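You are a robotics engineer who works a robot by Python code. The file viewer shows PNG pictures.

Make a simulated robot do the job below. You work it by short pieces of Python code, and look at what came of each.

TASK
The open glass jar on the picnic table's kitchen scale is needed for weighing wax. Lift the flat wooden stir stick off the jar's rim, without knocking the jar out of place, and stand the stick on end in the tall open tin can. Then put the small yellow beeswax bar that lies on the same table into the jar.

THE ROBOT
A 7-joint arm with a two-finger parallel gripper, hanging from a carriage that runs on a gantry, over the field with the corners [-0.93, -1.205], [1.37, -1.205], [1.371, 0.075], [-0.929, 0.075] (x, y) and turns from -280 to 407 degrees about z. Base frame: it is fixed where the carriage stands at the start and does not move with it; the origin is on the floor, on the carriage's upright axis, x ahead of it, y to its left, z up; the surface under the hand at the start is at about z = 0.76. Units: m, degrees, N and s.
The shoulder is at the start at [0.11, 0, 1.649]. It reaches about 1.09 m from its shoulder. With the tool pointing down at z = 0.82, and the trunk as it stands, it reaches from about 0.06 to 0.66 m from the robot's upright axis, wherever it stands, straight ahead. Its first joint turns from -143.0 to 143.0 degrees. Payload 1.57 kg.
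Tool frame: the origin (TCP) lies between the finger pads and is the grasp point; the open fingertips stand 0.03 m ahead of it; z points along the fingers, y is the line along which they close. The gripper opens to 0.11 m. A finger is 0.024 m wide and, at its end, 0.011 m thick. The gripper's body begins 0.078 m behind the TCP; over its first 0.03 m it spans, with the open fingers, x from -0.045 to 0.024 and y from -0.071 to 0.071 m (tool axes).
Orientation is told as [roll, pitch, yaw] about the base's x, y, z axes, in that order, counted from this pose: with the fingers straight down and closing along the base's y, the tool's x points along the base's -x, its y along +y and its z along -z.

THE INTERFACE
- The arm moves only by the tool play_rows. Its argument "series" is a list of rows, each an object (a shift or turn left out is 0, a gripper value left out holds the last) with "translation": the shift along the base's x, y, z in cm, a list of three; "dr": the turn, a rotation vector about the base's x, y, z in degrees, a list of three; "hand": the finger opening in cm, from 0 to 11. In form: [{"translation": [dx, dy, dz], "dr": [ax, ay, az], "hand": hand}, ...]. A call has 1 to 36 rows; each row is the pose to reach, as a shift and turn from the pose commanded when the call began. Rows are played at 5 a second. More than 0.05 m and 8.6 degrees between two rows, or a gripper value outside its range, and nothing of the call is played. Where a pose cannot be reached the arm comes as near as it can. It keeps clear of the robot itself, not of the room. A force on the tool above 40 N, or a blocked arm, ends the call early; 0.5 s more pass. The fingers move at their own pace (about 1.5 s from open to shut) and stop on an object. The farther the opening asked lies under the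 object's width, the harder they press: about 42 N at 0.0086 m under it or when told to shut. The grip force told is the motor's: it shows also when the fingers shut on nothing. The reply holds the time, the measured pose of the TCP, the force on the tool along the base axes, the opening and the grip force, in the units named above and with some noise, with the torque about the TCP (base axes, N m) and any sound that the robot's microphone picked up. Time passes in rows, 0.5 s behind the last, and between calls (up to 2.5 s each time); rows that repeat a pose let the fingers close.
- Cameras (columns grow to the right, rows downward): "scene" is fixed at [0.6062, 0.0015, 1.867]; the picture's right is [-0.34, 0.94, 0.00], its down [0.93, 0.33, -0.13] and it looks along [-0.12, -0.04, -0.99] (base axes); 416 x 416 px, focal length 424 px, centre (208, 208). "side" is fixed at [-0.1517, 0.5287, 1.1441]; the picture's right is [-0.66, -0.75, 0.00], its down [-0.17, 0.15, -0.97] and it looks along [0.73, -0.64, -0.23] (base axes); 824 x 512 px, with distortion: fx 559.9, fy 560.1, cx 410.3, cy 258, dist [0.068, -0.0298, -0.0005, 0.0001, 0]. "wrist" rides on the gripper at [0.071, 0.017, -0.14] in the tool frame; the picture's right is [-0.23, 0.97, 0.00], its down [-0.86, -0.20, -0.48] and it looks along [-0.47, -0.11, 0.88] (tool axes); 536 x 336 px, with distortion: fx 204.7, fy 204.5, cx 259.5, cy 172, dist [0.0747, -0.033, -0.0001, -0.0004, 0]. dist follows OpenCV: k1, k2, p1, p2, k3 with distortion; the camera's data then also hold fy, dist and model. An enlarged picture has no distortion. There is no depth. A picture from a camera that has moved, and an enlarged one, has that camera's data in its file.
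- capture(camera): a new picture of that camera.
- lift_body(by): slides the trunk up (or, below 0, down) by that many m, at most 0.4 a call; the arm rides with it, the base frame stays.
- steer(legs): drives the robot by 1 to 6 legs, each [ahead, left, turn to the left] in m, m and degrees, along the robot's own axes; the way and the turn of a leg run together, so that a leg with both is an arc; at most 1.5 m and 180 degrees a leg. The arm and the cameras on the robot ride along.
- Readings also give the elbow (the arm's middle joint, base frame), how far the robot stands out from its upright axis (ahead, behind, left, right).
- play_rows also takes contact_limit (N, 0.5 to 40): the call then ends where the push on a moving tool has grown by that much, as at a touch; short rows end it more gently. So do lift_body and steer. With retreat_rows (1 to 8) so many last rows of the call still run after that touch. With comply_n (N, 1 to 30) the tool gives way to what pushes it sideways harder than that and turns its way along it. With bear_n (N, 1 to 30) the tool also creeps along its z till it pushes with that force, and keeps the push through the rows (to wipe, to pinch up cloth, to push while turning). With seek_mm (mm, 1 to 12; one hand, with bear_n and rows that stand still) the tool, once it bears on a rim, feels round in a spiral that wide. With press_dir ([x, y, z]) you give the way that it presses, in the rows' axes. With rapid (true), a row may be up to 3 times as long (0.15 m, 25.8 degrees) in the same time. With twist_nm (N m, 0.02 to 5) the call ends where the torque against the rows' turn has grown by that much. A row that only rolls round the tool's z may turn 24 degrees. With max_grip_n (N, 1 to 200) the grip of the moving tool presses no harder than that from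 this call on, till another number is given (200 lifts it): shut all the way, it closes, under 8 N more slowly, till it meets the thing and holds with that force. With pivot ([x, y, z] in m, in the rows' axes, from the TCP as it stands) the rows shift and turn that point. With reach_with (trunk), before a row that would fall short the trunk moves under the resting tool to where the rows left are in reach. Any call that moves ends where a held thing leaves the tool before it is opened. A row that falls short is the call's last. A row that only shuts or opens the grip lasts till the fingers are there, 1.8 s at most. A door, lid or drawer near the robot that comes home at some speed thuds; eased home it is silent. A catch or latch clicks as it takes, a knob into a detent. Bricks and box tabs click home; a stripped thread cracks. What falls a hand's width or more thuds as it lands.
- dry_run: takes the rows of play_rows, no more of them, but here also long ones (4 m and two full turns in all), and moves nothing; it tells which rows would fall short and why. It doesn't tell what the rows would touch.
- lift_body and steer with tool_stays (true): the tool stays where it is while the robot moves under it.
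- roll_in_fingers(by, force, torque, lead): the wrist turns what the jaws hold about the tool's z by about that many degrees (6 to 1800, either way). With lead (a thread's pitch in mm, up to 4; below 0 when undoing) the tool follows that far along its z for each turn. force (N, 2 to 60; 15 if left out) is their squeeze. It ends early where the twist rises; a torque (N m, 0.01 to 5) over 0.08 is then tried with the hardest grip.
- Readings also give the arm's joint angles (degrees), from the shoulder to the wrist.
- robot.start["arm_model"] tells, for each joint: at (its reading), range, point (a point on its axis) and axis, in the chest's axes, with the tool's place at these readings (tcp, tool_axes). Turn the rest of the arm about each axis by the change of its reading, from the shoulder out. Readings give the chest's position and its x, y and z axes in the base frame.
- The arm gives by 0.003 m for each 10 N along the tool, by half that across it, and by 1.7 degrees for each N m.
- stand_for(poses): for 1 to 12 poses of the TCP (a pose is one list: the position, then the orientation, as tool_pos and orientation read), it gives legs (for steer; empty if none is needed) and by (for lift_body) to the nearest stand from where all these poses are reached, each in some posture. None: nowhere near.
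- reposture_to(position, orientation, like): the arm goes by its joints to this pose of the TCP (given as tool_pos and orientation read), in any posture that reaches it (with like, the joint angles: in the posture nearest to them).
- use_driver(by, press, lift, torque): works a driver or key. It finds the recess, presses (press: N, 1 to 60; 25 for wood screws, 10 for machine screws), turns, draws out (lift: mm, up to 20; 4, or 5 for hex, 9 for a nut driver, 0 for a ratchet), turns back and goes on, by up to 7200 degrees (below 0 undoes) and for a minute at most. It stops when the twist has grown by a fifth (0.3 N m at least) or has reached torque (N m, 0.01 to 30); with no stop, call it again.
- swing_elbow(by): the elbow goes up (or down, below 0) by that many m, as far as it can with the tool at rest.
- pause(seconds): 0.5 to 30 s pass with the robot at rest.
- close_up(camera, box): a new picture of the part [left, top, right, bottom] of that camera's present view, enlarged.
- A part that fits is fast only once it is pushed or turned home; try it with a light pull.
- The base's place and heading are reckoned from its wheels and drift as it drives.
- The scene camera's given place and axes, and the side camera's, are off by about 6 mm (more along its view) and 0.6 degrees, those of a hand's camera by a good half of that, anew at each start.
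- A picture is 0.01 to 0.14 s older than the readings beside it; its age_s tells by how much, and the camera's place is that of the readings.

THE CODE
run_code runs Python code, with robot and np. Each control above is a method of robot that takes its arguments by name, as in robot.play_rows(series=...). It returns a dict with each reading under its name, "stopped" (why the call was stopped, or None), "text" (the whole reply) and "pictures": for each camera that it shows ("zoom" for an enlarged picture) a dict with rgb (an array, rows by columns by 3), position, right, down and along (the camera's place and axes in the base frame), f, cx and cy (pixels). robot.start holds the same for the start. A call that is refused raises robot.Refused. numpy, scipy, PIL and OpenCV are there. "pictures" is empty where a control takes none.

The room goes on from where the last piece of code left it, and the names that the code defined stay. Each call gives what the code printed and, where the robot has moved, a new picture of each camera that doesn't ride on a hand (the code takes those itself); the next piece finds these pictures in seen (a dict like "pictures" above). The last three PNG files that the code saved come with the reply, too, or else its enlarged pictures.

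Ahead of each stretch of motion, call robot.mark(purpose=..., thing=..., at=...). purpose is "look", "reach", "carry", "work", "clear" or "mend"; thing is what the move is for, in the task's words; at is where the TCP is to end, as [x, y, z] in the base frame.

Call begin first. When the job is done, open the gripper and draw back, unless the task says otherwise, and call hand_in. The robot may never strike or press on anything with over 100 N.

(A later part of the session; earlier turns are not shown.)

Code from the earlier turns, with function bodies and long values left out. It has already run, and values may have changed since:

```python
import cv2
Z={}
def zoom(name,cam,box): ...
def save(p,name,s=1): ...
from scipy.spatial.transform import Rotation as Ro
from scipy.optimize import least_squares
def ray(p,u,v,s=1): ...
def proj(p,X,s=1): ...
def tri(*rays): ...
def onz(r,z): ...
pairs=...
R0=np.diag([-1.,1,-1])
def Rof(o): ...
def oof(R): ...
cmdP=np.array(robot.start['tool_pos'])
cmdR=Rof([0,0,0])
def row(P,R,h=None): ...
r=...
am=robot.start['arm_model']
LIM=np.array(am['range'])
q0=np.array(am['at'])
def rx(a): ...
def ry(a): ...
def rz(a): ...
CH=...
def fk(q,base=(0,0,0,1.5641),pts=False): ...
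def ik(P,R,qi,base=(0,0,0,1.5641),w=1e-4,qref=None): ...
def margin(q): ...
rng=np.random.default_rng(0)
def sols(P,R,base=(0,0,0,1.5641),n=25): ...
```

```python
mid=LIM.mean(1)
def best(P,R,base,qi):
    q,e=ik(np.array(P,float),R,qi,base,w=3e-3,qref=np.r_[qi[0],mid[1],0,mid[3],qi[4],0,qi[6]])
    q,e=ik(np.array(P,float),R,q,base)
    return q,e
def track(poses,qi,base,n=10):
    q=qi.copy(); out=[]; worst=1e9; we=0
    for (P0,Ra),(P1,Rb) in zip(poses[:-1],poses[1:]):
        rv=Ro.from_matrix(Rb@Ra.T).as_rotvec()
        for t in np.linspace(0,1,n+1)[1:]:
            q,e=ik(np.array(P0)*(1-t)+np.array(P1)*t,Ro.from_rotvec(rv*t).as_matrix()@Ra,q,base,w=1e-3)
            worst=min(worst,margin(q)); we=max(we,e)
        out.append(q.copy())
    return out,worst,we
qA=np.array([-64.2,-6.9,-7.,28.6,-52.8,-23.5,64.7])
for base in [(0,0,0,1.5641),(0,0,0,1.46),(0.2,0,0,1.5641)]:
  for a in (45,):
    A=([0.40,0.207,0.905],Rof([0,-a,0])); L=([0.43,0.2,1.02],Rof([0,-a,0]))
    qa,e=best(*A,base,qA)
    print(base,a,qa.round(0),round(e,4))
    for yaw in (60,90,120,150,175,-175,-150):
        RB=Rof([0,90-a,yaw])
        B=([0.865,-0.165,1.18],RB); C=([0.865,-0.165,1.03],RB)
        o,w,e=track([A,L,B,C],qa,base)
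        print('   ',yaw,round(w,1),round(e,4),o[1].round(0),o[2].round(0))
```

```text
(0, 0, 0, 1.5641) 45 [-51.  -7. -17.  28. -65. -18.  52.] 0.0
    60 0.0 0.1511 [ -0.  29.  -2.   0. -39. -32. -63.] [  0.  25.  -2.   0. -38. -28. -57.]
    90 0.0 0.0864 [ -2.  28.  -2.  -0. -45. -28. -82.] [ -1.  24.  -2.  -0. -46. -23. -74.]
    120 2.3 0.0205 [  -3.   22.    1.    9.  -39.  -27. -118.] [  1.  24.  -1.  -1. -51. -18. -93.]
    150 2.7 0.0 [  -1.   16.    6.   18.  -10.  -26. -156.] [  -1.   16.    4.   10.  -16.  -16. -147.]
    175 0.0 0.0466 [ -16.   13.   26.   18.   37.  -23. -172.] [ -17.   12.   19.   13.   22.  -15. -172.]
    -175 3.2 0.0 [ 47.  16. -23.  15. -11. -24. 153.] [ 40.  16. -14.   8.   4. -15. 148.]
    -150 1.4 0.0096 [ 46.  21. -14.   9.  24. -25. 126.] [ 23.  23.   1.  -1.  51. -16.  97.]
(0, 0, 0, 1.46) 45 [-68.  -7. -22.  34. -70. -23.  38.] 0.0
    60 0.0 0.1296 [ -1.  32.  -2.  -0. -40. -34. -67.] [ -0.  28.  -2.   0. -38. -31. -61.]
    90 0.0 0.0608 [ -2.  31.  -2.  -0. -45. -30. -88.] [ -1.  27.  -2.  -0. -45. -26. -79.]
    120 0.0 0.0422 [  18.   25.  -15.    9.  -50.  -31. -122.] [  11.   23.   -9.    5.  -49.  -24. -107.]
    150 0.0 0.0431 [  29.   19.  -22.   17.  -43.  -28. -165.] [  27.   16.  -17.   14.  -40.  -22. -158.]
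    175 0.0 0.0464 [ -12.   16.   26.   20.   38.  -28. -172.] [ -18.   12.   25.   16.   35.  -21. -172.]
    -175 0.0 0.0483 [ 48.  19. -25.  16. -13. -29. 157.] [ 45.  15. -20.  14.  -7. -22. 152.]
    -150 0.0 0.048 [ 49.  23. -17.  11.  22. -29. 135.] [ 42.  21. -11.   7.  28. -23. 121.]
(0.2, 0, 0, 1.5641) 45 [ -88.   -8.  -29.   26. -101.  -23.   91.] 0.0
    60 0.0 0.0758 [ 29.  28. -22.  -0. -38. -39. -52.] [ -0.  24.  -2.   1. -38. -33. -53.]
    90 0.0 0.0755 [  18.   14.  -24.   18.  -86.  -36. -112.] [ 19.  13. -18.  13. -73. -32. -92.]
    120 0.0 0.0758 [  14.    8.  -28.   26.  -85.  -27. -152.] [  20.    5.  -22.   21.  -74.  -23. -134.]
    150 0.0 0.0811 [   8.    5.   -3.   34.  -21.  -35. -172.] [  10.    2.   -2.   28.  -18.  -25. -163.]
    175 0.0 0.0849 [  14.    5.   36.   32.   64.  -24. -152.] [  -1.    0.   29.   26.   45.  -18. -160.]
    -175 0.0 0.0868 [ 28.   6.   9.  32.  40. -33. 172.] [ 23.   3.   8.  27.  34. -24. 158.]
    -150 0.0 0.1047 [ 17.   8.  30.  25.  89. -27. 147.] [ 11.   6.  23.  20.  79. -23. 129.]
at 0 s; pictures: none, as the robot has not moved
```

```python
SP=robot.start['pictures']
print('D',*tri(ray(SP['wrist'],258,185,2),ray(SP['side'],555,192)))
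print('knot2',*tri(ray(SP['wrist'],713,209,2),ray(SP['scene'],138,286)),*tri(ray(SP['wrist'],713,209,2),ray(Z['d2'],511,437)))
base0=(0,0,0,1.5641)
for flip in (0,1):
    RA=Rof([0,-45,0])@(rz(np.pi) if flip else np.eye(3))
    Ppre=np.array([0.43,0.208,0.89])-RA[:,2]*0.09
    for q in sols(Ppre,RA,n=30):
        if margin(q)<10: continue
        path=np.array([fk(q0+(q-q0)*t)[0] for t in np.linspace(0,1,11)])
        u=(Ppre-path[0])/np.linalg.norm(Ppre-path[0])
        dev=np.linalg.norm(np.cross(path-path[0],u),axis=1).max()
        print(flip,q.round(0),round(margin(q)),'dev',round(dev,3),'minz',path[:,2].min().round(3),'miny',path[:,1].min().round(3),path[[2,5,8]].round(2).tolist())
```

```text
D [ 0.5569 -0.5237  1.0093] [0.0047, 0.0047]
knot2 [ 0.714 -0.146  0.757] [0.0084, 0.0084] [ 0.709  -0.1393  0.745 ] [0.0002, 0.0002]
0 [-64.  -8. -24.  31. -76. -19.  49.] 23 dev 0.331 minz 0.95 miny -0.371 [[0.76, -0.25, 1.12], [0.75, 0.17, 1.0], [0.46, 0.34, 0.95]]
0 [-64.  -8. -25.  31. -76. -19.  49.] 23 dev 0.332 minz 0.95 miny -0.371 [[0.76, -0.25, 1.12], [0.75, 0.17, 1.0], [0.46, 0.34, 0.95]]
0 [-77.  -8. -10.  32. -59. -27.  63.] 20 dev 0.298 minz 0.943 miny -0.371 [[0.74, -0.26, 1.13], [0.74, 0.1, 1.02], [0.48, 0.28, 0.94]]
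0 [-77.  -8. -10.  32. -58. -27.  63.] 20 dev 0.298 minz 0.943 miny -0.371 [[0.74, -0.26, 1.13], [0.74, 0.1, 1.02], [0.48, 0.28, 0.94]]
0 [ -79.   -8.   -6.   32.  126.   29. -113.] 19 dev 0.579 minz 0.954 miny -0.371 [[0.93, -0.13, 1.19], [0.8, 0.41, 1.28], [0.55, 0.37, 1.16]]
0 [-61.  -8. -27.  31. -79. -17.  47.] 18 dev 0.336 minz 0.953 miny -0.371 [[0.77, -0.25, 1.12], [0.75, 0.18, 0.99], [0.46, 0.35, 0.95]]
0 [-57.  -9. -31.  30. -83. -15.  44.] 10 dev 0.341 minz 0.954 miny -0.371 [[0.77, -0.25, 1.11], [0.74, 0.2, 0.98], [0.46, 0.36, 0.96]]
1 [-64.  -8. -24.  31. 105.  19.  50.] 24 dev 0.533 minz 0.954 miny -0.371 [[0.91, -0.1, 1.14], [0.74, 0.48, 1.18], [0.51, 0.42, 1.15]]
1 [ -74.   -8.  -13.   32.  -63.  -25. -120.] 21 dev 0.307 minz 0.943 miny -0.371 [[0.74, -0.26, 1.13], [0.74, 0.12, 1.02], [0.48, 0.29, 0.94]]
1 [-75.  -8. -12.  32. 119.  26.  61.] 20 dev 0.569 minz 0.954 miny -0.371 [[0.92, -0.12, 1.18], [0.78, 0.44, 1.25], [0.54, 0.39, 1.16]]
1 [-78.  -8.  -9.  32. 123.  28.  65.] 20 dev 0.575 minz 0.954 miny -0.371 [[0.93, -0.12, 1.19], [0.79, 0.42, 1.27], [0.54, 0.38, 1.16]]
1 [-81.  -8.  -4.  32. 130.  30.  70.] 18 dev 0.583 minz 0.954 miny -0.371 [[0.93, -0.13, 1.2], [0.8, 0.4, 1.3], [0.55, 0.36, 1.17]]
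1 [-60.  -8. -28.  31. 100.  16.  46.] 15 dev 0.516 minz 0.954 miny -0.371 [[0.9, -0.09, 1.13], [0.72, 0.5, 1.15], [0.51, 0.44, 1.14]]
1 [-85.  -9.   6.  33. -36. -34. -99.] 15 dev 0.257 minz 0.95 miny -0.371 [[0.71, -0.27, 1.13], [0.73, 0.03, 1.05], [0.51, 0.22, 0.96]]
1 [-58.  -8. -30.  30.  98.  16.  45.] 13 dev 0.51 minz 0.954 miny -0.371 [[0.9, -0.09, 1.12], [0.72, 0.5, 1.15], [0.5, 0.44, 1.14]]
1 [-86.  -9.   9.  33. -31. -35. -94.] 12 dev 0.25 minz 0.953 miny -0.371 [[0.71, -0.28, 1.13], [0.73, 0.01, 1.06], [0.52, 0.21, 0.97]]
at 0 s; pictures: none, as the robot has not moved
```

```python
def slerp(Ra,Rb,t): return Ro.from_rotvec(Ro.from_matrix(Rb@Ra.T).as_rotvec()*t).as_matrix()@Ra
def bez(C,t):
    C=[np.array(c,float) for c in C]
    while len(C)>1: C=[a*(1-t)+b*t for a,b in zip(C[:-1],C[1:])]
    return C[0]
import time
for flip in (0,1):
  RA=Rof([0,-45,0])@(rz(np.pi*0.999*(-1)) if flip else np.eye(3))
  Ppre=np.array([0.43,0.208,0.89])-RA[:,2]*0.05+[0,0,0.03]
  for via in ([0.5,-0.08,1.06],[0.62,0.0,1.16],[0.7,0.1,1.16],[0.75,0.1,1.05],[0.55,0.0,1.25]):
    t0=time.time()
    rows=[row(bez([cmdP,via,Ppre],t),slerp(cmdR,RA,t)) for t in np.linspace(0,1,25)[1:]]
    r=robot.dry_run(series=rows); print(flip,via,r['text'][:330],round(time.time()-t0,1))
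```

```text
0 [0.5, -0.08, 1.06] would fall short: row 12, 13, 14, 15, 16, 17, 18, 19, 20, 21, 22, 23, 24 (row 12: joint 3, 4 at its end (1 is at the shoulder); short by 0.008 m and 1.0 degrees; another posture of the arm reaches the last pose; with reach_with the robot looks for a place from which the rows are in reach) 0.4
0 [0.62, 0.0, 1.16] would fall short: row 14, 15, 16, 17, 18, 19, 20, 21, 22, 23, 24 (row 14: joint 3, 4 at its end (1 is at the shoulder); short by 0.023 m and 2.0 degrees; another posture of the arm reaches the last pose; with reach_with the robot looks for a place from which the rows are in reach) 0.3
0 [0.7, 0.1, 1.16] would fall short: row 19 (row 19: joint 3, 4 at its end (1 is at the shoulder); short by 0.03 m and 3.0 degrees; another posture of the arm reaches the last pose; with reach_with the robot looks for a place from which the rows are in reach) 0.3
0 [0.75, 0.1, 1.05] every row is in reach 0.4
0 [0.55, 0.0, 1.25] would fall short: row 2, 3, 4, 5, 6, 7, 8, 9, 10, 11, 12, 13, 14, 15, 16, 17, 18, 19, 20, 21, 22, 23, 24 (row 2: joint 2, 3 at its end (1 is at the shoulder); short by 0.023 m and 2.0 degrees; another posture of the arm reaches the last pose; with reach_with the robot looks for a place from which the rows are in reach) 0.5
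1 [0.5, -0.08, 1.06] would fall short: row 11, 12, 13, 14, 15, 16, 17, 18, 19, 20, 21, 22, 23, 24 (row 11: joint 3, 4, 6 at its end (1 is at the shoulder); short by 0.009 m and 3.0 degrees; another posture of the arm reaches the last pose; with reach_with the robot looks for a place from which the rows are in reach) 0.4
1 [0.62, 0.0, 1.16] would fall short: row 4, 5, 6, 7, 8, 9, 10, 11, 12, 13, 14, 15, 16, 17, 18, 19, 20, 21, 22, 23, 24 (row 4: joint 3, 6 at its end (1 is at the shoulder); short by 0.029 m and 7.0 degrees; another posture of the arm reaches the last pose; with reach_with the robot looks for a place from which the rows are in reach) 0.4
1 [0.7, 0.1, 1.16] would fall short: row 4, 5, 6, 7, 8, 9, 10, 11, 12, 13 (row 4: joint 3, 6 at its end (1 is at the shoulder); short by 0.02 m and 4.0 degrees; another posture of the arm reaches the last pose; with reach_with the robot looks for a place from which the rows are in reach) 0.4
1 [0.75, 0.1, 1.05] every row is in reach 0.5
1 [0.55, 0.0, 1.25] would fall short: row 2, 3, 4, 5, 6, 7, 8, 9, 10, 11, 12, 13, 14, 15, 16, 17, 18, 19, 20, 21, 22, 23, 24 (row 2: joint 3, 6 at its end (1 is at the shoulder); short by 0.007 m and 2.0 degrees; another posture of the arm reaches the last pose; with reach_with the robot looks for a place from which the rows are in reach) 0.5
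at 0 s; pictures: scene, side
```

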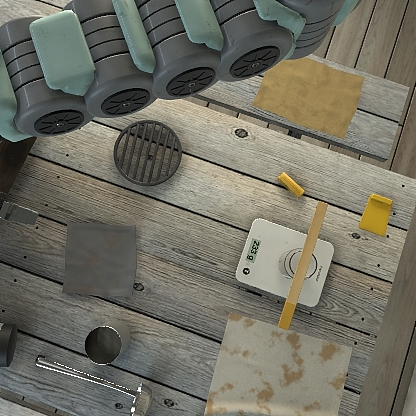

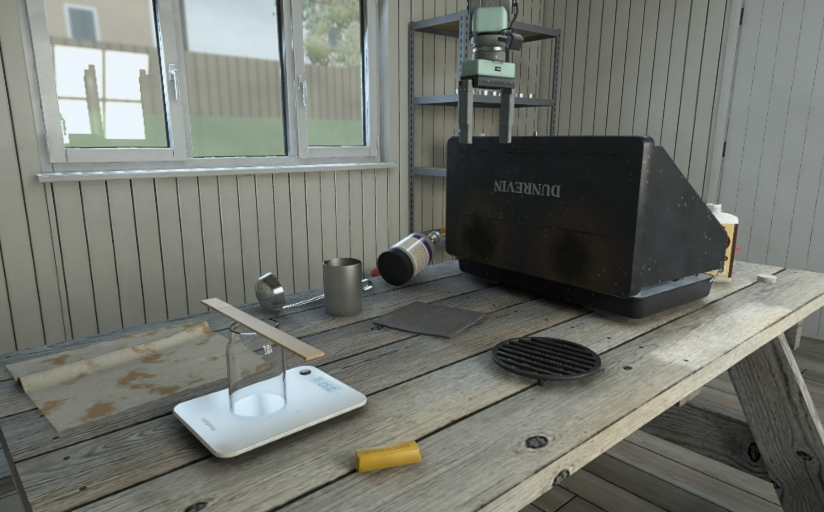

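```python
def short(r):
    t=r['text']; return t if len(t)<60 else t[18:].split(';')[0]+';'+t.split(';')[1]
for flip in (0,):
  RA=Rof([0,-45,0])
  G=np.array([0.43,0.208,0.89])-RA[:,2]*0.012
  Ppre=G+[-0.02,0,0.07]
  for vx in (0.6,0.65,0.7,0.75,0.8):
    for vy in (-0.05,0.1):
      for vz in (1.0,1.05,1.1):
        rows=[row(bez([cmdP,[vx,vy,vz],Ppre],t),slerp(cmdR,RA,t)) for t in np.linspace(0,1,25)[1:]]
        r=robot.dry_run(series=rows); print(flip,vx,vy,vz,short(r))
```

```text
0 0.6 -0.05 1.0 every row is in reach
0 0.6 -0.05 1.05 row 16, 17, 18, 19, 20, 21, 22, 23, 24 (row 16: joint 3, 4 at its end (1 is at the shoulder); short by 0.019 m and 1.0 degrees
0 0.6 -0.05 1.1 row 14, 15, 16, 17, 18, 19, 20, 21, 22, 23, 24 (row 14: joint 3, 4 at its end (1 is at the shoulder); short by 0.009 m and 1.0 degrees
0 0.6 0.1 1.0 every row is in reach
0 0.6 0.1 1.05 every row is in reach
0 0.6 0.1 1.1 row 14, 15, 16, 17, 18, 19, 20, 21, 22, 23, 24 (row 14: joint 3, 4 at its end (1 is at the shoulder); short by 0.009 m and 2.0 degrees
0 0.65 -0.05 1.0 every row is in reach
0 0.65 -0.05 1.05 every row is in reach
0 0.65 -0.05 1.1 row 16, 17, 18, 19, 20, 21, 22, 23, 24 (row 16: joint 3, 4 at its end (1 is at the shoulder); short by 0.01 m and 1.0 degrees
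0 0.65 0.1 1.0 every row is in reach
0 0.65 0.1 1.05 every row is in reach
0 0.65 0.1 1.1 row 19 (row 19: joint 3, 4 at its end (1 is at the shoulder); short by 0.025 m and 2.0 degrees
0 0.7 -0.05 1.0 every row is in reach
0 0.7 -0.05 1.05 every row is in reach
0 0.7 -0.05 1.1 row 19 (row 19: joint 3, 4 at its end (1 is at the shoulder); short by 0.029 m and 2.0 degrees
0 0.7 0.1 1.0 every row is in reach
0 0.7 0.1 1.05 every row is in reach
0 0.7 0.1 1.1 every row is in reach
0 0.75 -0.05 1.0 every row is in reach
0 0.75 -0.05 1.05 every row is in reach
0 0.75 -0.05 1.1 every row is in reach
0 0.75 0.1 1.0 every row is in reach
0 0.75 0.1 1.05 every row is in reach
0 0.75 0.1 1.1 every row is in reach
0 0.8 -0.05 1.0 every row is in reach
0 0.8 -0.05 1.05 every row is in reach
0 0.8 -0.05 1.1 every row is in reach
0 0.8 0.1 1.0 every row is in reach
0 0.8 0.1 1.05 every row is in reach
0 0.8 0.1 1.1 every row is in reach
at 0 s; pictures: scene, side
```

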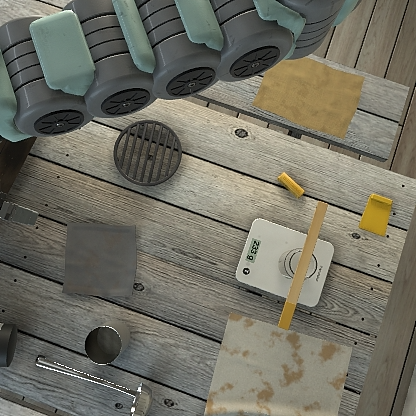

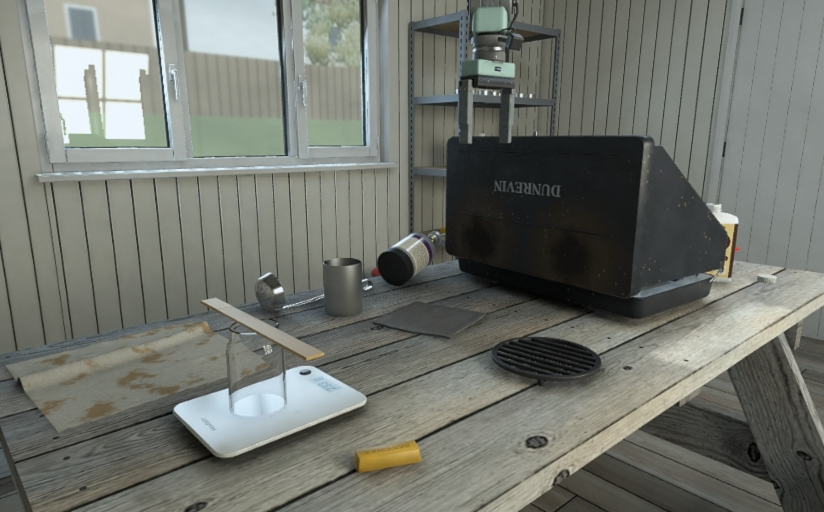

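```python
def chain(a,flip,yaw,gx=0.43):
    F=rz(-np.pi*0.999) if flip else np.eye(3)
    RA=Rof([0,-a,0])@F
    Gs=np.array([gx,0.208,0.89]); G=Gs-RA[:,2]*0.012; Ls=0.686-gx
    Ppre=G+[-0.02,0,0.07]
    rows=[row(bez([cmdP,[0.66,0.0,1.0],Ppre],t),slerp(cmdR,RA,t)) for t in np.linspace(0,1,13)[1:]]
    rows+=[row(G,RA)]; L=G+[0,0,0.06]; rows+=[row(L,RA)]
    RB=Rof([0,90-a,yaw])@F
    B=np.array([0.865,-0.165,0.865+0.025+Ls])-RB[:,2]*0.012
    rows+=[row(bez([L,[0.55,0.15,1.12],B],t),slerp(RA,RB,t)) for t in np.linspace(0,1,13)[1:]]
    rows+=[row(B+[0,0,-0.07],RB),row(B+[0,0,-0.14],RB),row(B+[0,0,-0.14]-RB[:,2]*0.08,RB)]
    return rows
for a in (40,45,50):
  for flip in (0,1):
    for yaw in (135,150,165,179,-165):
        print(a,flip,yaw,short(robot.dry_run(series=chain(a,flip,yaw))))
```

```text
40 0 135 every row is in reach
40 0 150 every row is in reach
40 0 165 every row is in reach
40 0 179 row 26, 27, 28, 29 (row 26: joint 7 at its end (1 is at the shoulder); short by 0.031 m and 7.0 degrees
40 0 -165 every row is in reach
40 1 135 every row is in reach
40 1 150 every row is in reach
40 1 165 every row is in reach
40 1 179 every row is in reach
40 1 -165 every row is in reach
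45 0 135 every row is in reach
45 0 150 every row is in reach
45 0 165 every row is in reach
45 0 179 row 26, 27, 28, 29 (row 26: joint 7 at its end (1 is at the shoulder); short by 0.036 m and 8.0 degrees
45 0 -165 every row is in reach
45 1 135 every row is in reach
45 1 150 every row is in reach
45 1 165 every row is in reach
45 1 179 every row is in reach
45 1 -165 every row is in reach
50 0 135 every row is in reach
50 0 150 every row is in reach
50 0 165 row 28 (row 28: joint 7 at its end (1 is at the shoulder); short by 0.059 m and 0.0 degrees
50 0 179 row 26, 27, 28, 29 (row 26: joint 7 at its end (1 is at the shoulder); short by 0.045 m and 10.0 degrees
50 0 -165 every row is in reach
50 1 135 every row is in reach
50 1 150 every row is in reach
50 1 165 every row is in reach
50 1 179 every row is in reach
50 1 -165 every row is in reach
at 0 s; pictures: scene, side
```

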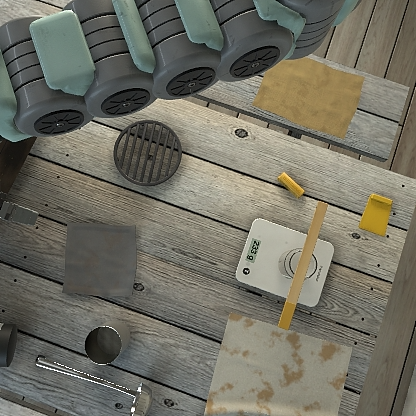

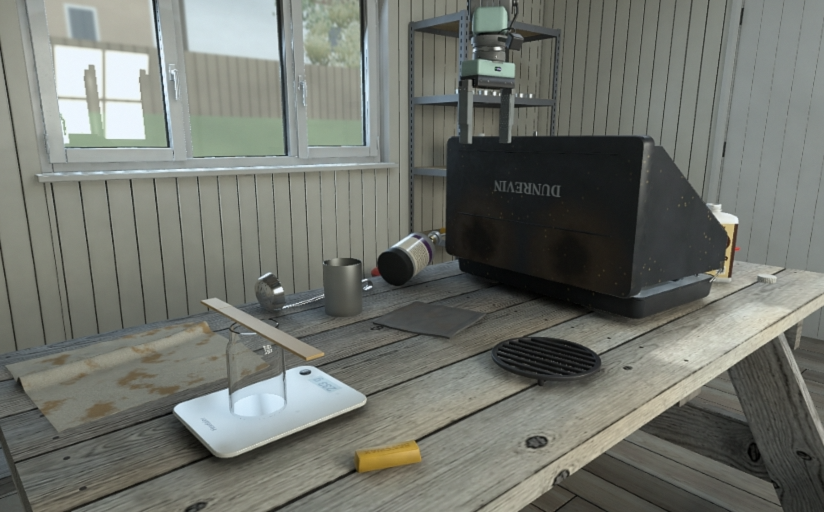

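```python
hand=11.0; LOG=[]
def plan(fn,vmax=0.035,wmax=6.5,nmin=3,n=None):
    ts=np.linspace(0,1,201); ps=[fn(t) for t in ts]
    ds=[max(np.linalg.norm(b[0]-a[0])/vmax,np.degrees(Ro.from_matrix(b[1]@a[1].T).magnitude())/wmax,1e-9) for a,b in zip(ps[:-1],ps[1:])]
    S=np.r_[0,np.cumsum(ds)]
    if n is None: n=max(nmin,int(np.ceil(S[-1]/0.75)))
    u=np.linspace(0,1,401); v=np.clip(np.minimum(u,1-u)/0.25,0,1); v=np.sin(v*np.pi/2)**2*0.5+v*0.5; c=np.cumsum(v); c=(c-c[0])/(c[-1]-c[0])
    return [fn(float(np.interp(np.interp(k/n,u,c)*S[-1],S,ts))) for k in range(1,n+1)]
def play(poses,h=None,hs=None,**kw):
    global cmdP,cmdR,hand
    n=len(poses)
    if hs is None: hs=[None]*n if h is None else [h]*n
    r=robot.play_rows(series=[row(P,R,x) for (P,R),x in zip(poses,hs)],**kw)
    if hs[-1] is not None: hand=hs[-1]
    if r['stopped']: cmdP=np.array(r['tool_pos']); cmdR=Rof(r['orientation'])
    else: cmdP=np.array(poses[-1][0],float); cmdR=poses[-1][1]
    LOG.append(r); print(r['text']); print('cmd',cmdP,oof(cmdR).round(1)); return r
def dry(poses): return short(robot.dry_run(series=[row(P,R) for P,R in poses]))
def curve(C,Rb,Ra=None):
    Ra=cmdR if Ra is None else Ra
    return lambda t:(bez(C,t),slerp(Ra,Rb,t))
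RA=Rof([0,-45,0.4]); Gs=np.array([0.43,0.2075,0.892]); G=Gs-RA[:,2]*0.012
Ppre=G+[-0.015,0,0.065]
ps=plan(curve([cmdP,[0.66,0.0,1.0],Ppre],RA),vmax=0.04)
d=dry(ps); print(len(ps),d)
if d=='every row is in reach':
    robot.mark(purpose='reach',thing='wooden stir stick',at=[float(v) for v in G])
    r=play(ps,h=5.5)
    W1=robot.capture(camera='wrist')['pictures']['wrist']; save(W1,'a.png',2)
    save(zoom('d_pre','side',[190,200,470,380]),'b.png',2)
```

```text
23 every row is in reach
clock: 5.9
tool_pos: [0.4065, 0.208, 0.9661]
orientation: [0.0, -44.9, 0.6]
contact_force: [-0.4, -0.9, 0.2]
ft_torque: [0.0, 0.0, -0.03]
opening: 0.0554
grip_force: 0.0
joint angles: [-74.6, -8.6, 19.8, 33.8, -10.3, -35.2, 90.5]
elbow: [0.2161, -0.0132, 1.1621]
joints allow a turn about the tool's z of: [150.0, -280.0]
trunk travel left (down, up): [-0.502, 0.093]
robot x, y, heading: [-0.0014, 0.0016, 0.1]
stands out: [0.437, 0.14, 0.263, 0.189]
chest position: [-0.0001, 0.0017, 1.5641]
chest axes: [[1.0, 0.0, 0.0], [0.0, 1.0, 0.0], [0.0, 0.0, 1.0]]
cmd [0.4065 0.2074 0.9655] [  0.  -45.    0.4]
d_pre 1594.4 637.5 164.8 (511, 824, 3)
at 6 s; pictures: scene, side, a.png, b.png
```

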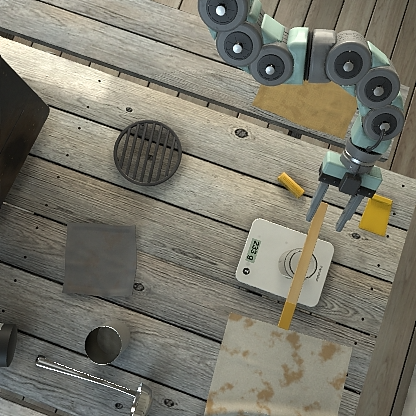

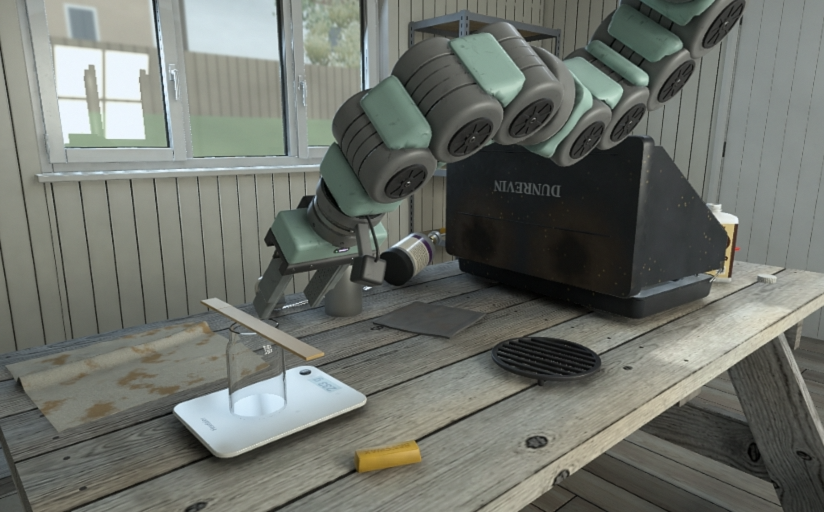

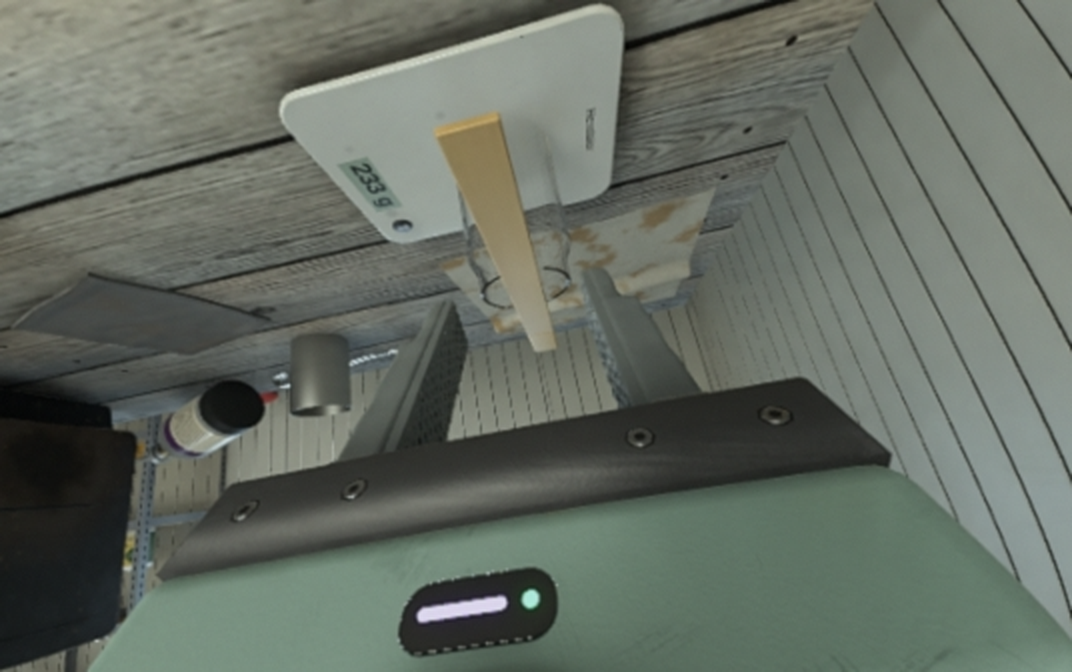

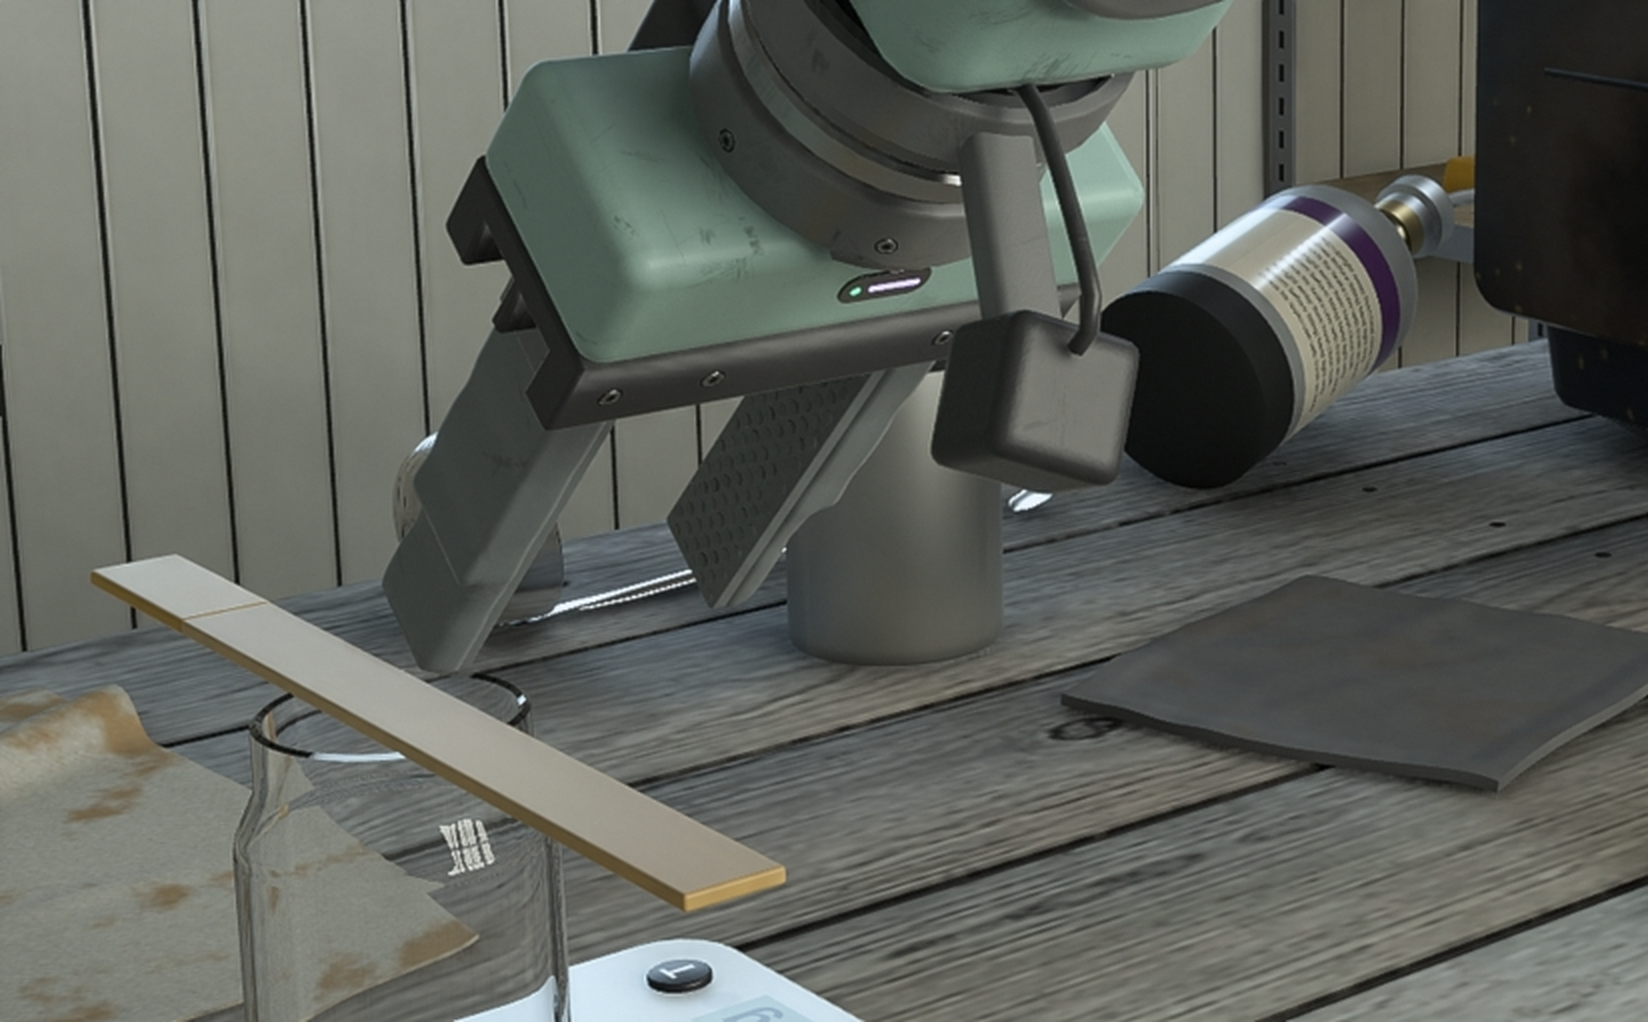

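```python
POSE={'start':(np.array(robot.start['tool_pos']),Rof(robot.start['orientation']),0.1102),'pre':(np.array(r['tool_pos']),Rof(r['orientation']),0.0554)}
save(zoom('w_pre','wrist',[160,45,380,183]),'a.png',2)
save(zoom('s_pre','scene',[295,170,365,240]),'b.png',2)
save(zoom('w_pre2','wrist',[110,140,240,222]),'c.png',2)
for p in (W1,Z['w_pre'],Z['w_pre2']): print(p['position'],p['right'],p['along'])
```

```text
w_pre 502.2 243.2 304.6 (332, 536, 3)
s_pre 2519.2 -517.0 225.8 (416, 416, 3)
w_pre2 830.3 601.7 129.7 (332, 536, 3)
[0.2574 0.2233 1.0155] [0.1495 0.9755 0.1615] [ 0.9513 -0.0974 -0.2923]
[0.2574 0.2233 1.0155] [0.1495 0.9755 0.1615] [ 0.9513 -0.0974 -0.2923]
[0.2574 0.2233 1.0155] [0.1495 0.9755 0.1615] [ 0.9513 -0.0974 -0.2923]
at 6 s; pictures: a.png, b.png, c.png
```

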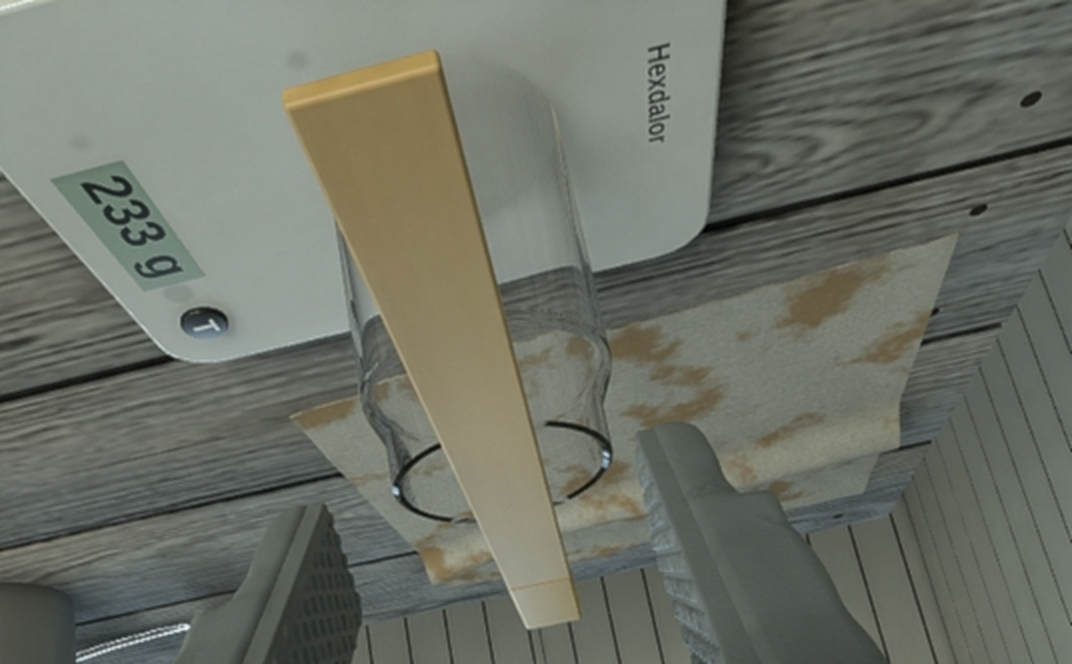

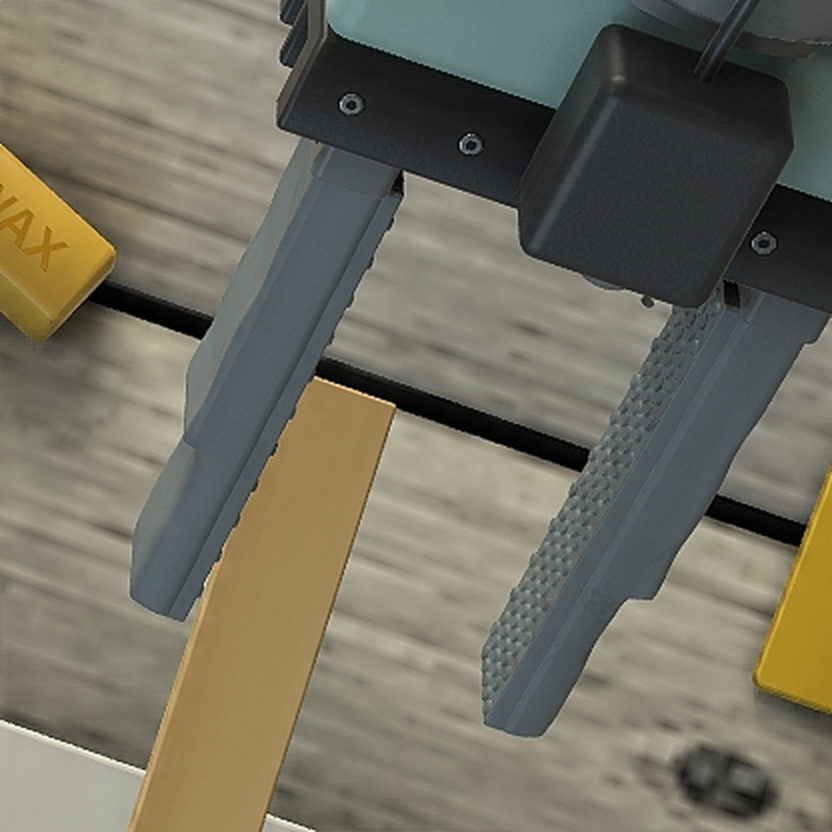

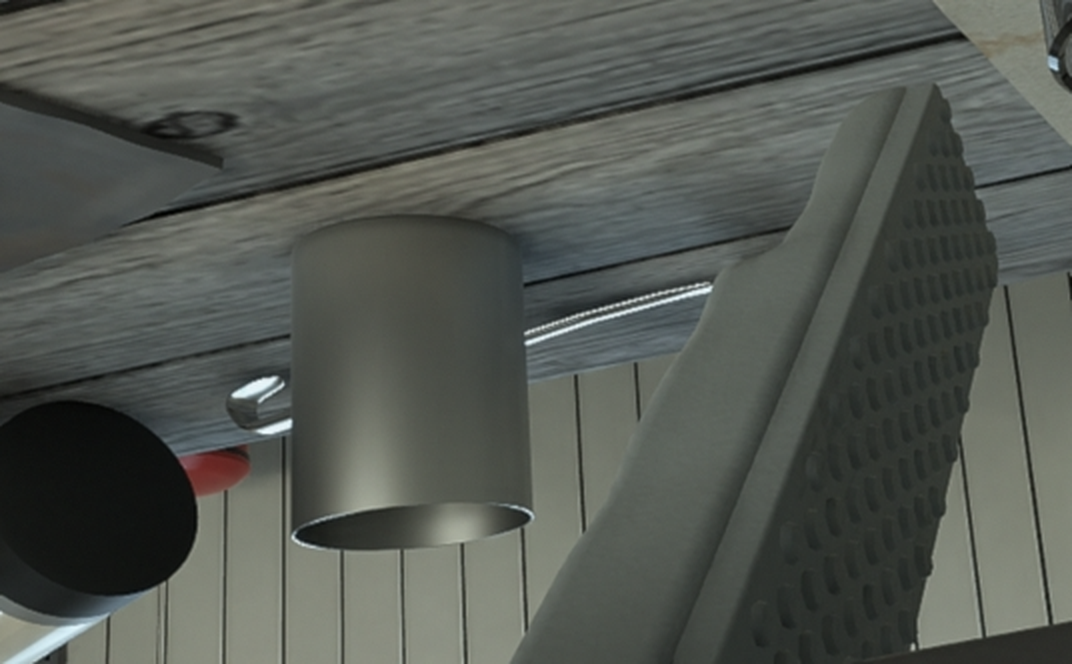

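```python
Z['W0']=SP['wrist'];Z['W1']=W1;Z['S0']=SP['scene'];Z['D0']=SP['side']
def camof(n): return {'s':0,'d':1,'w':2}[n[0].lower()]
def corr(n,C):
    p=dict(Z[n]); c=C[camof(n)]
    M=np.array([p['right'],p['down'],p['along']]).T
    M2=M@Ro.from_rotvec(c[3:]).as_matrix()
    p['position']=np.array(p['position'])+M@c[:3]; p['right'],p['down'],p['along']=M2.T
    return p
WP={k:[(a[0],a[1],a[2],2),(b[0],b[1],b[2],2)] for k,(a,b) in pairs.items() if not k.startswith('bar')}
for k,uv in {'near+y':(439,66),'near-y':(284,106),'far+y':(579,619),'far-y':(528,629),'wax+y':(570,578),'wax-y':(510,589)}.items(): WP[k].append(('w_pre',*uv,2))
WP['T']=[('w_pre',205,325,2),('s1',39,247,1),('djar',1202,526,2)]
WP['l1']=[('w_pre',50,179,2),('s1',55,165,1),('djar',1523,667,2)]
WP['l2']=[('w_pre',123,160,2),('s1',78,172,1),('djar',1407,708,2)]
WP['l3']=[('w_pre',143,292,2),('s1',37,219,1),('djar',1335,560,2)]
WP['l4']=[('w_pre',205,275,2),('s1',60,226,1),('djar',1222,595,2)]
WP['spot']=[('w_pre',298,60,2),('sjar',255,151,2),('djar',1139,862,2)]
WP['nail']=[('w_pre',1031,99,2),('s1',325,365,1)]
WP['canrim']=[('w_pre2',412,526,2),('scan',394,421,2),('d2',381.5,187.5,1)]
WP['jarrim']=[('w_pre',502,472,2),('sjar',456,408,2),('dstick',702,440,2)]
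WP['knot2']=[('w_pre2',192,125,2),('d2',511,437,1),('W0',713,209,2),('S0',138,286,1)]
TP=[('pre','pad',1,-1,'d_pre',715,606),('pre','pad',-1,-1,'d_pre',667,520),
('pre','pad',-1,-1,'s_pre',184,620),('pre','pad',-1,1,'s_pre',485,722),('pre','pad',1,1,'s_pre',483,655),
('pre','pad',1,-1,'w_pre',324,504),('pre','pad',1,1,'w_pre',638,432),('pre','pad',1,-1,'w_pre2',936,84),('pre','pad',-1,-1,'w_pre2',995,255),
('start','pad',1,-1,'dgrip',880,909),('start','pad',-1,-1,'dgrip',821,908),('start','pad',1,-1,'W0',395,313),('start','pad',1,1,'W0',645,256),
('start','s1',1,1,'dgrip',705,509),('start','s2',1,1,'dgrip',751,513),('start','s2',1,-1,'dgrip',858,523),('start','s1',1,-1,'dgrip',900,527),
('pre','s1',1,1,'d_pre',610,397),('pre','s2',1,1,'d_pre',713,379),('pre','s2',1,-1,'d_pre',942,338),
('pre','s1',1,1,'W1',775,414),('pre','s2',1,1,'W1',640,437),('pre','s2',1,-1,'W1',354,489),('pre','s1',1,-1,'W1',245,510),
('pre','s1',-1,-1,'s_pre',351,103),('pre','s2',-1,-1,'s_pre',470,144),('pre','s2',-1,1,'s_pre',763,243)]
SAMEZ=[['near+y','near-y','far+y','far-y','wax+y','wax-y'],['l1','l2','l3','l4','spot'],['nail','knot2']]
def BA(verbose=True):
    keys=list(WP); X0=np.array([tri(*[ray(Z[n],u,v,s) for n,u,v,s in WP[k]])[0] for k in keys])
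    t0=np.array([0.0115,0.03,0.0,0.023,0.055,0.03,-0.09])
    def res(x,lab=None):
        C=x[:18].reshape(3,6); t=x[18:25]; X=x[25:].reshape(-1,3); o=[]; cache={}
        def cam(n):
            if n not in cache: cache[n]=corr(n,C)
            return cache[n]
        for k,Xi in zip(keys,X):
            for n,u,v,s in WP[k]:
                p=cam(n); dd=np.linalg.norm(Xi-p['position']); sg=np.hypot(0.6*s,0.0004/dd*p['f']*s)
                e=(proj(p,Xi,s)-[u,v])/sg; o+=list(e)
                if lab is not None and np.abs(e).max()>2: print(k,n,e.round(1))
        for ps_,kind,sx,sy,n,u,v in TP:
            P,R,op=POSE[ps_]
            pt={'pad':[sx*t[0],sy*(op/2+t[2]),t[1]],'s1':[sx*t[3],sy*t[4],t[6]],'s2':[sx*t[3],sy*t[5],t[6]]}[kind]
            Xi=P+R@np.array(pt); p=cam(n); dd=np.linalg.norm(Xi-p['position']); sg=np.hypot(1.2,0.0006/dd*p['f']*2)
            e=(proj(p,Xi,2)-[u,v])/sg; o+=list(e)
            if lab is not None and np.abs(e).max()>2: print(ps_,kind,sx,sy,n,e.round(1))
        for g in SAMEZ:
            zz=np.array([X[keys.index(k),2] for k in g]); o+=list((zz-zz.mean())/0.0006)
        sd=np.array([[.005,.005,.009]+[np.radians(.5)]*3]*2+[[.003,.003,.004]+[np.radians(.3)]*3])
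        o+=list((C/sd).ravel()); o+=list((t-t0)/[.0007,.0007,.0005,.003,.01,.01,.01])
        return np.array(o)
    s=least_squares(res,np.r_[np.zeros(18),t0,X0.ravel()],x_scale=0.01); res(s.x,1)
    C=s.x[:18].reshape(3,6); X=dict(zip(keys,s.x[25:].reshape(-1,3)))
    print('cost',s.cost,len(s.fun)); print(C[:,:3],np.degrees(C[:,3:])); print(s.x[18:25])
    if verbose:
        for k in keys: print(k,X[k])
    return C,X
CC,XW=BA()
for k,(a,b) in pairs.items():
    if k.startswith('bar'): print(k,*tri(ray(corr(a[0],CC),a[1],a[2],2),ray(corr(b[0],CC),b[1],b[2],2)))
print('can bot',*tri(ray(corr('scan',CC),520,323,2),ray(corr('d2',CC),386,372)))
```

```text
cost 31.836166267032844 188
[[-0.0046 -0.0044  0.0069]
 [ 0.0029  0.0014  0.0037]
 [-0.0003 -0.0005 -0.0011]] [[ 0.5039  0.5693 -0.0178]
 [ 0.6767  0.1344 -0.0044]
 [ 0.3471 -0.3401  0.2697]]
[ 0.0114  0.0297  0.0009  0.0225  0.0462  0.0253 -0.0877]
near+y [0.3713 0.2174 0.8969]
near-y [0.3714 0.194  0.8967]
far+y [0.6704 0.2178 0.8971]
far-y [0.6708 0.1945 0.8968]
wax+y [0.6124 0.2176 0.897 ]
wax-y [0.6126 0.1947 0.8968]
T [0.5766 0.0997 0.7784]
l1 [0.4908 0.088  0.7773]
l2 [0.49   0.1124 0.7778]
l3 [0.5501 0.0881 0.7774]
l4 [0.549  0.1124 0.7779]
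spot [0.4737 0.1738 0.7769]
nail [0.5908 0.4209 0.7578]
canrim [ 0.8434 -0.1592  0.8708]
jarrim [0.5214 0.2061 0.8924]
knot2 [ 0.7055 -0.1445  0.758 ]
barXtop_near [0.3295 0.1766 0.7741] [0.0002, 0.0002]
barBtop_near [0.3005 0.1107 0.7742] [0.0005, 0.0005]
barBtop_far [0.3182 0.1027 0.7738] [0.0009, 0.0009]
barXtop_far [0.3476 0.1689 0.7739] [0.0002, 0.0002]
barXbot_far [0.3511 0.1704 0.7574] [0.0002, 0.0002]
can bot [ 0.8432 -0.1588  0.7588] [0.0001, 0.0001]
at 6 s; pictures: none, as the robot has not moved
```

```python
RA=Rof([0,-45,0.0]); Gs=np.array([0.418,0.2055,0.895]); G=Gs-RA[:,2]*0.012
ps=plan(curve([cmdP,G],RA),vmax=0.015)
d=dry(ps); print(len(ps),d)
if d=='every row is in reach':
    robot.mark(purpose='reach',thing='wooden stir stick',at=[float(v) for v in G])
    r=play(ps+[ps[-1]]*2,hs=[4.5]*len(ps)+[0,0],max_grip_n=22)
    save(zoom('w_g','wrist',[160,70,380,208]),'a.png',2)
    save(zoom('d_g','side',[190,250,420,430]),'b.png',2)
```

```text
6 every row is in reach
clock: 8.9
tool_pos: [0.4091, 0.2059, 0.9038]
orientation: [0.3, -45.1, -0.4]
contact_force: [0.0, 1.1, 1.3]
mean force: [0.02, 0.04, 0.13]
ft_torque: [0.0, -0.02, 0.03]
opening: 0.0232
grip_force: 20.1
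joint angles: [-84.6, -8.4, 16.5, 29.5, -15.1, -32.0, 97.7]
elbow: [0.2133, -0.0106, 1.1374]
joints allow a turn about the tool's z of: [160.0, -300.0]
trunk travel left (down, up): [-0.502, 0.093]
robot x, y, heading: [-0.0014, 0.0016, 0.1]
stands out: [0.439, 0.14, 0.263, 0.183]
chest position: [-0.0001, -0.0006, 1.5639]
chest axes: [[1.0, 0.0, 0.0], [0.0, 1.0, 0.0], [0.0, 0.0, 1.0]]
cmd [0.4095 0.2055 0.9035] [  0. -45.   0.]
w_g 498.2 243.4 244.3 (332, 536, 3)
d_g 1598.7 709.6 22.7 (511, 824, 3)
at 9 s; pictures: scene, side, a.png, b.png
```

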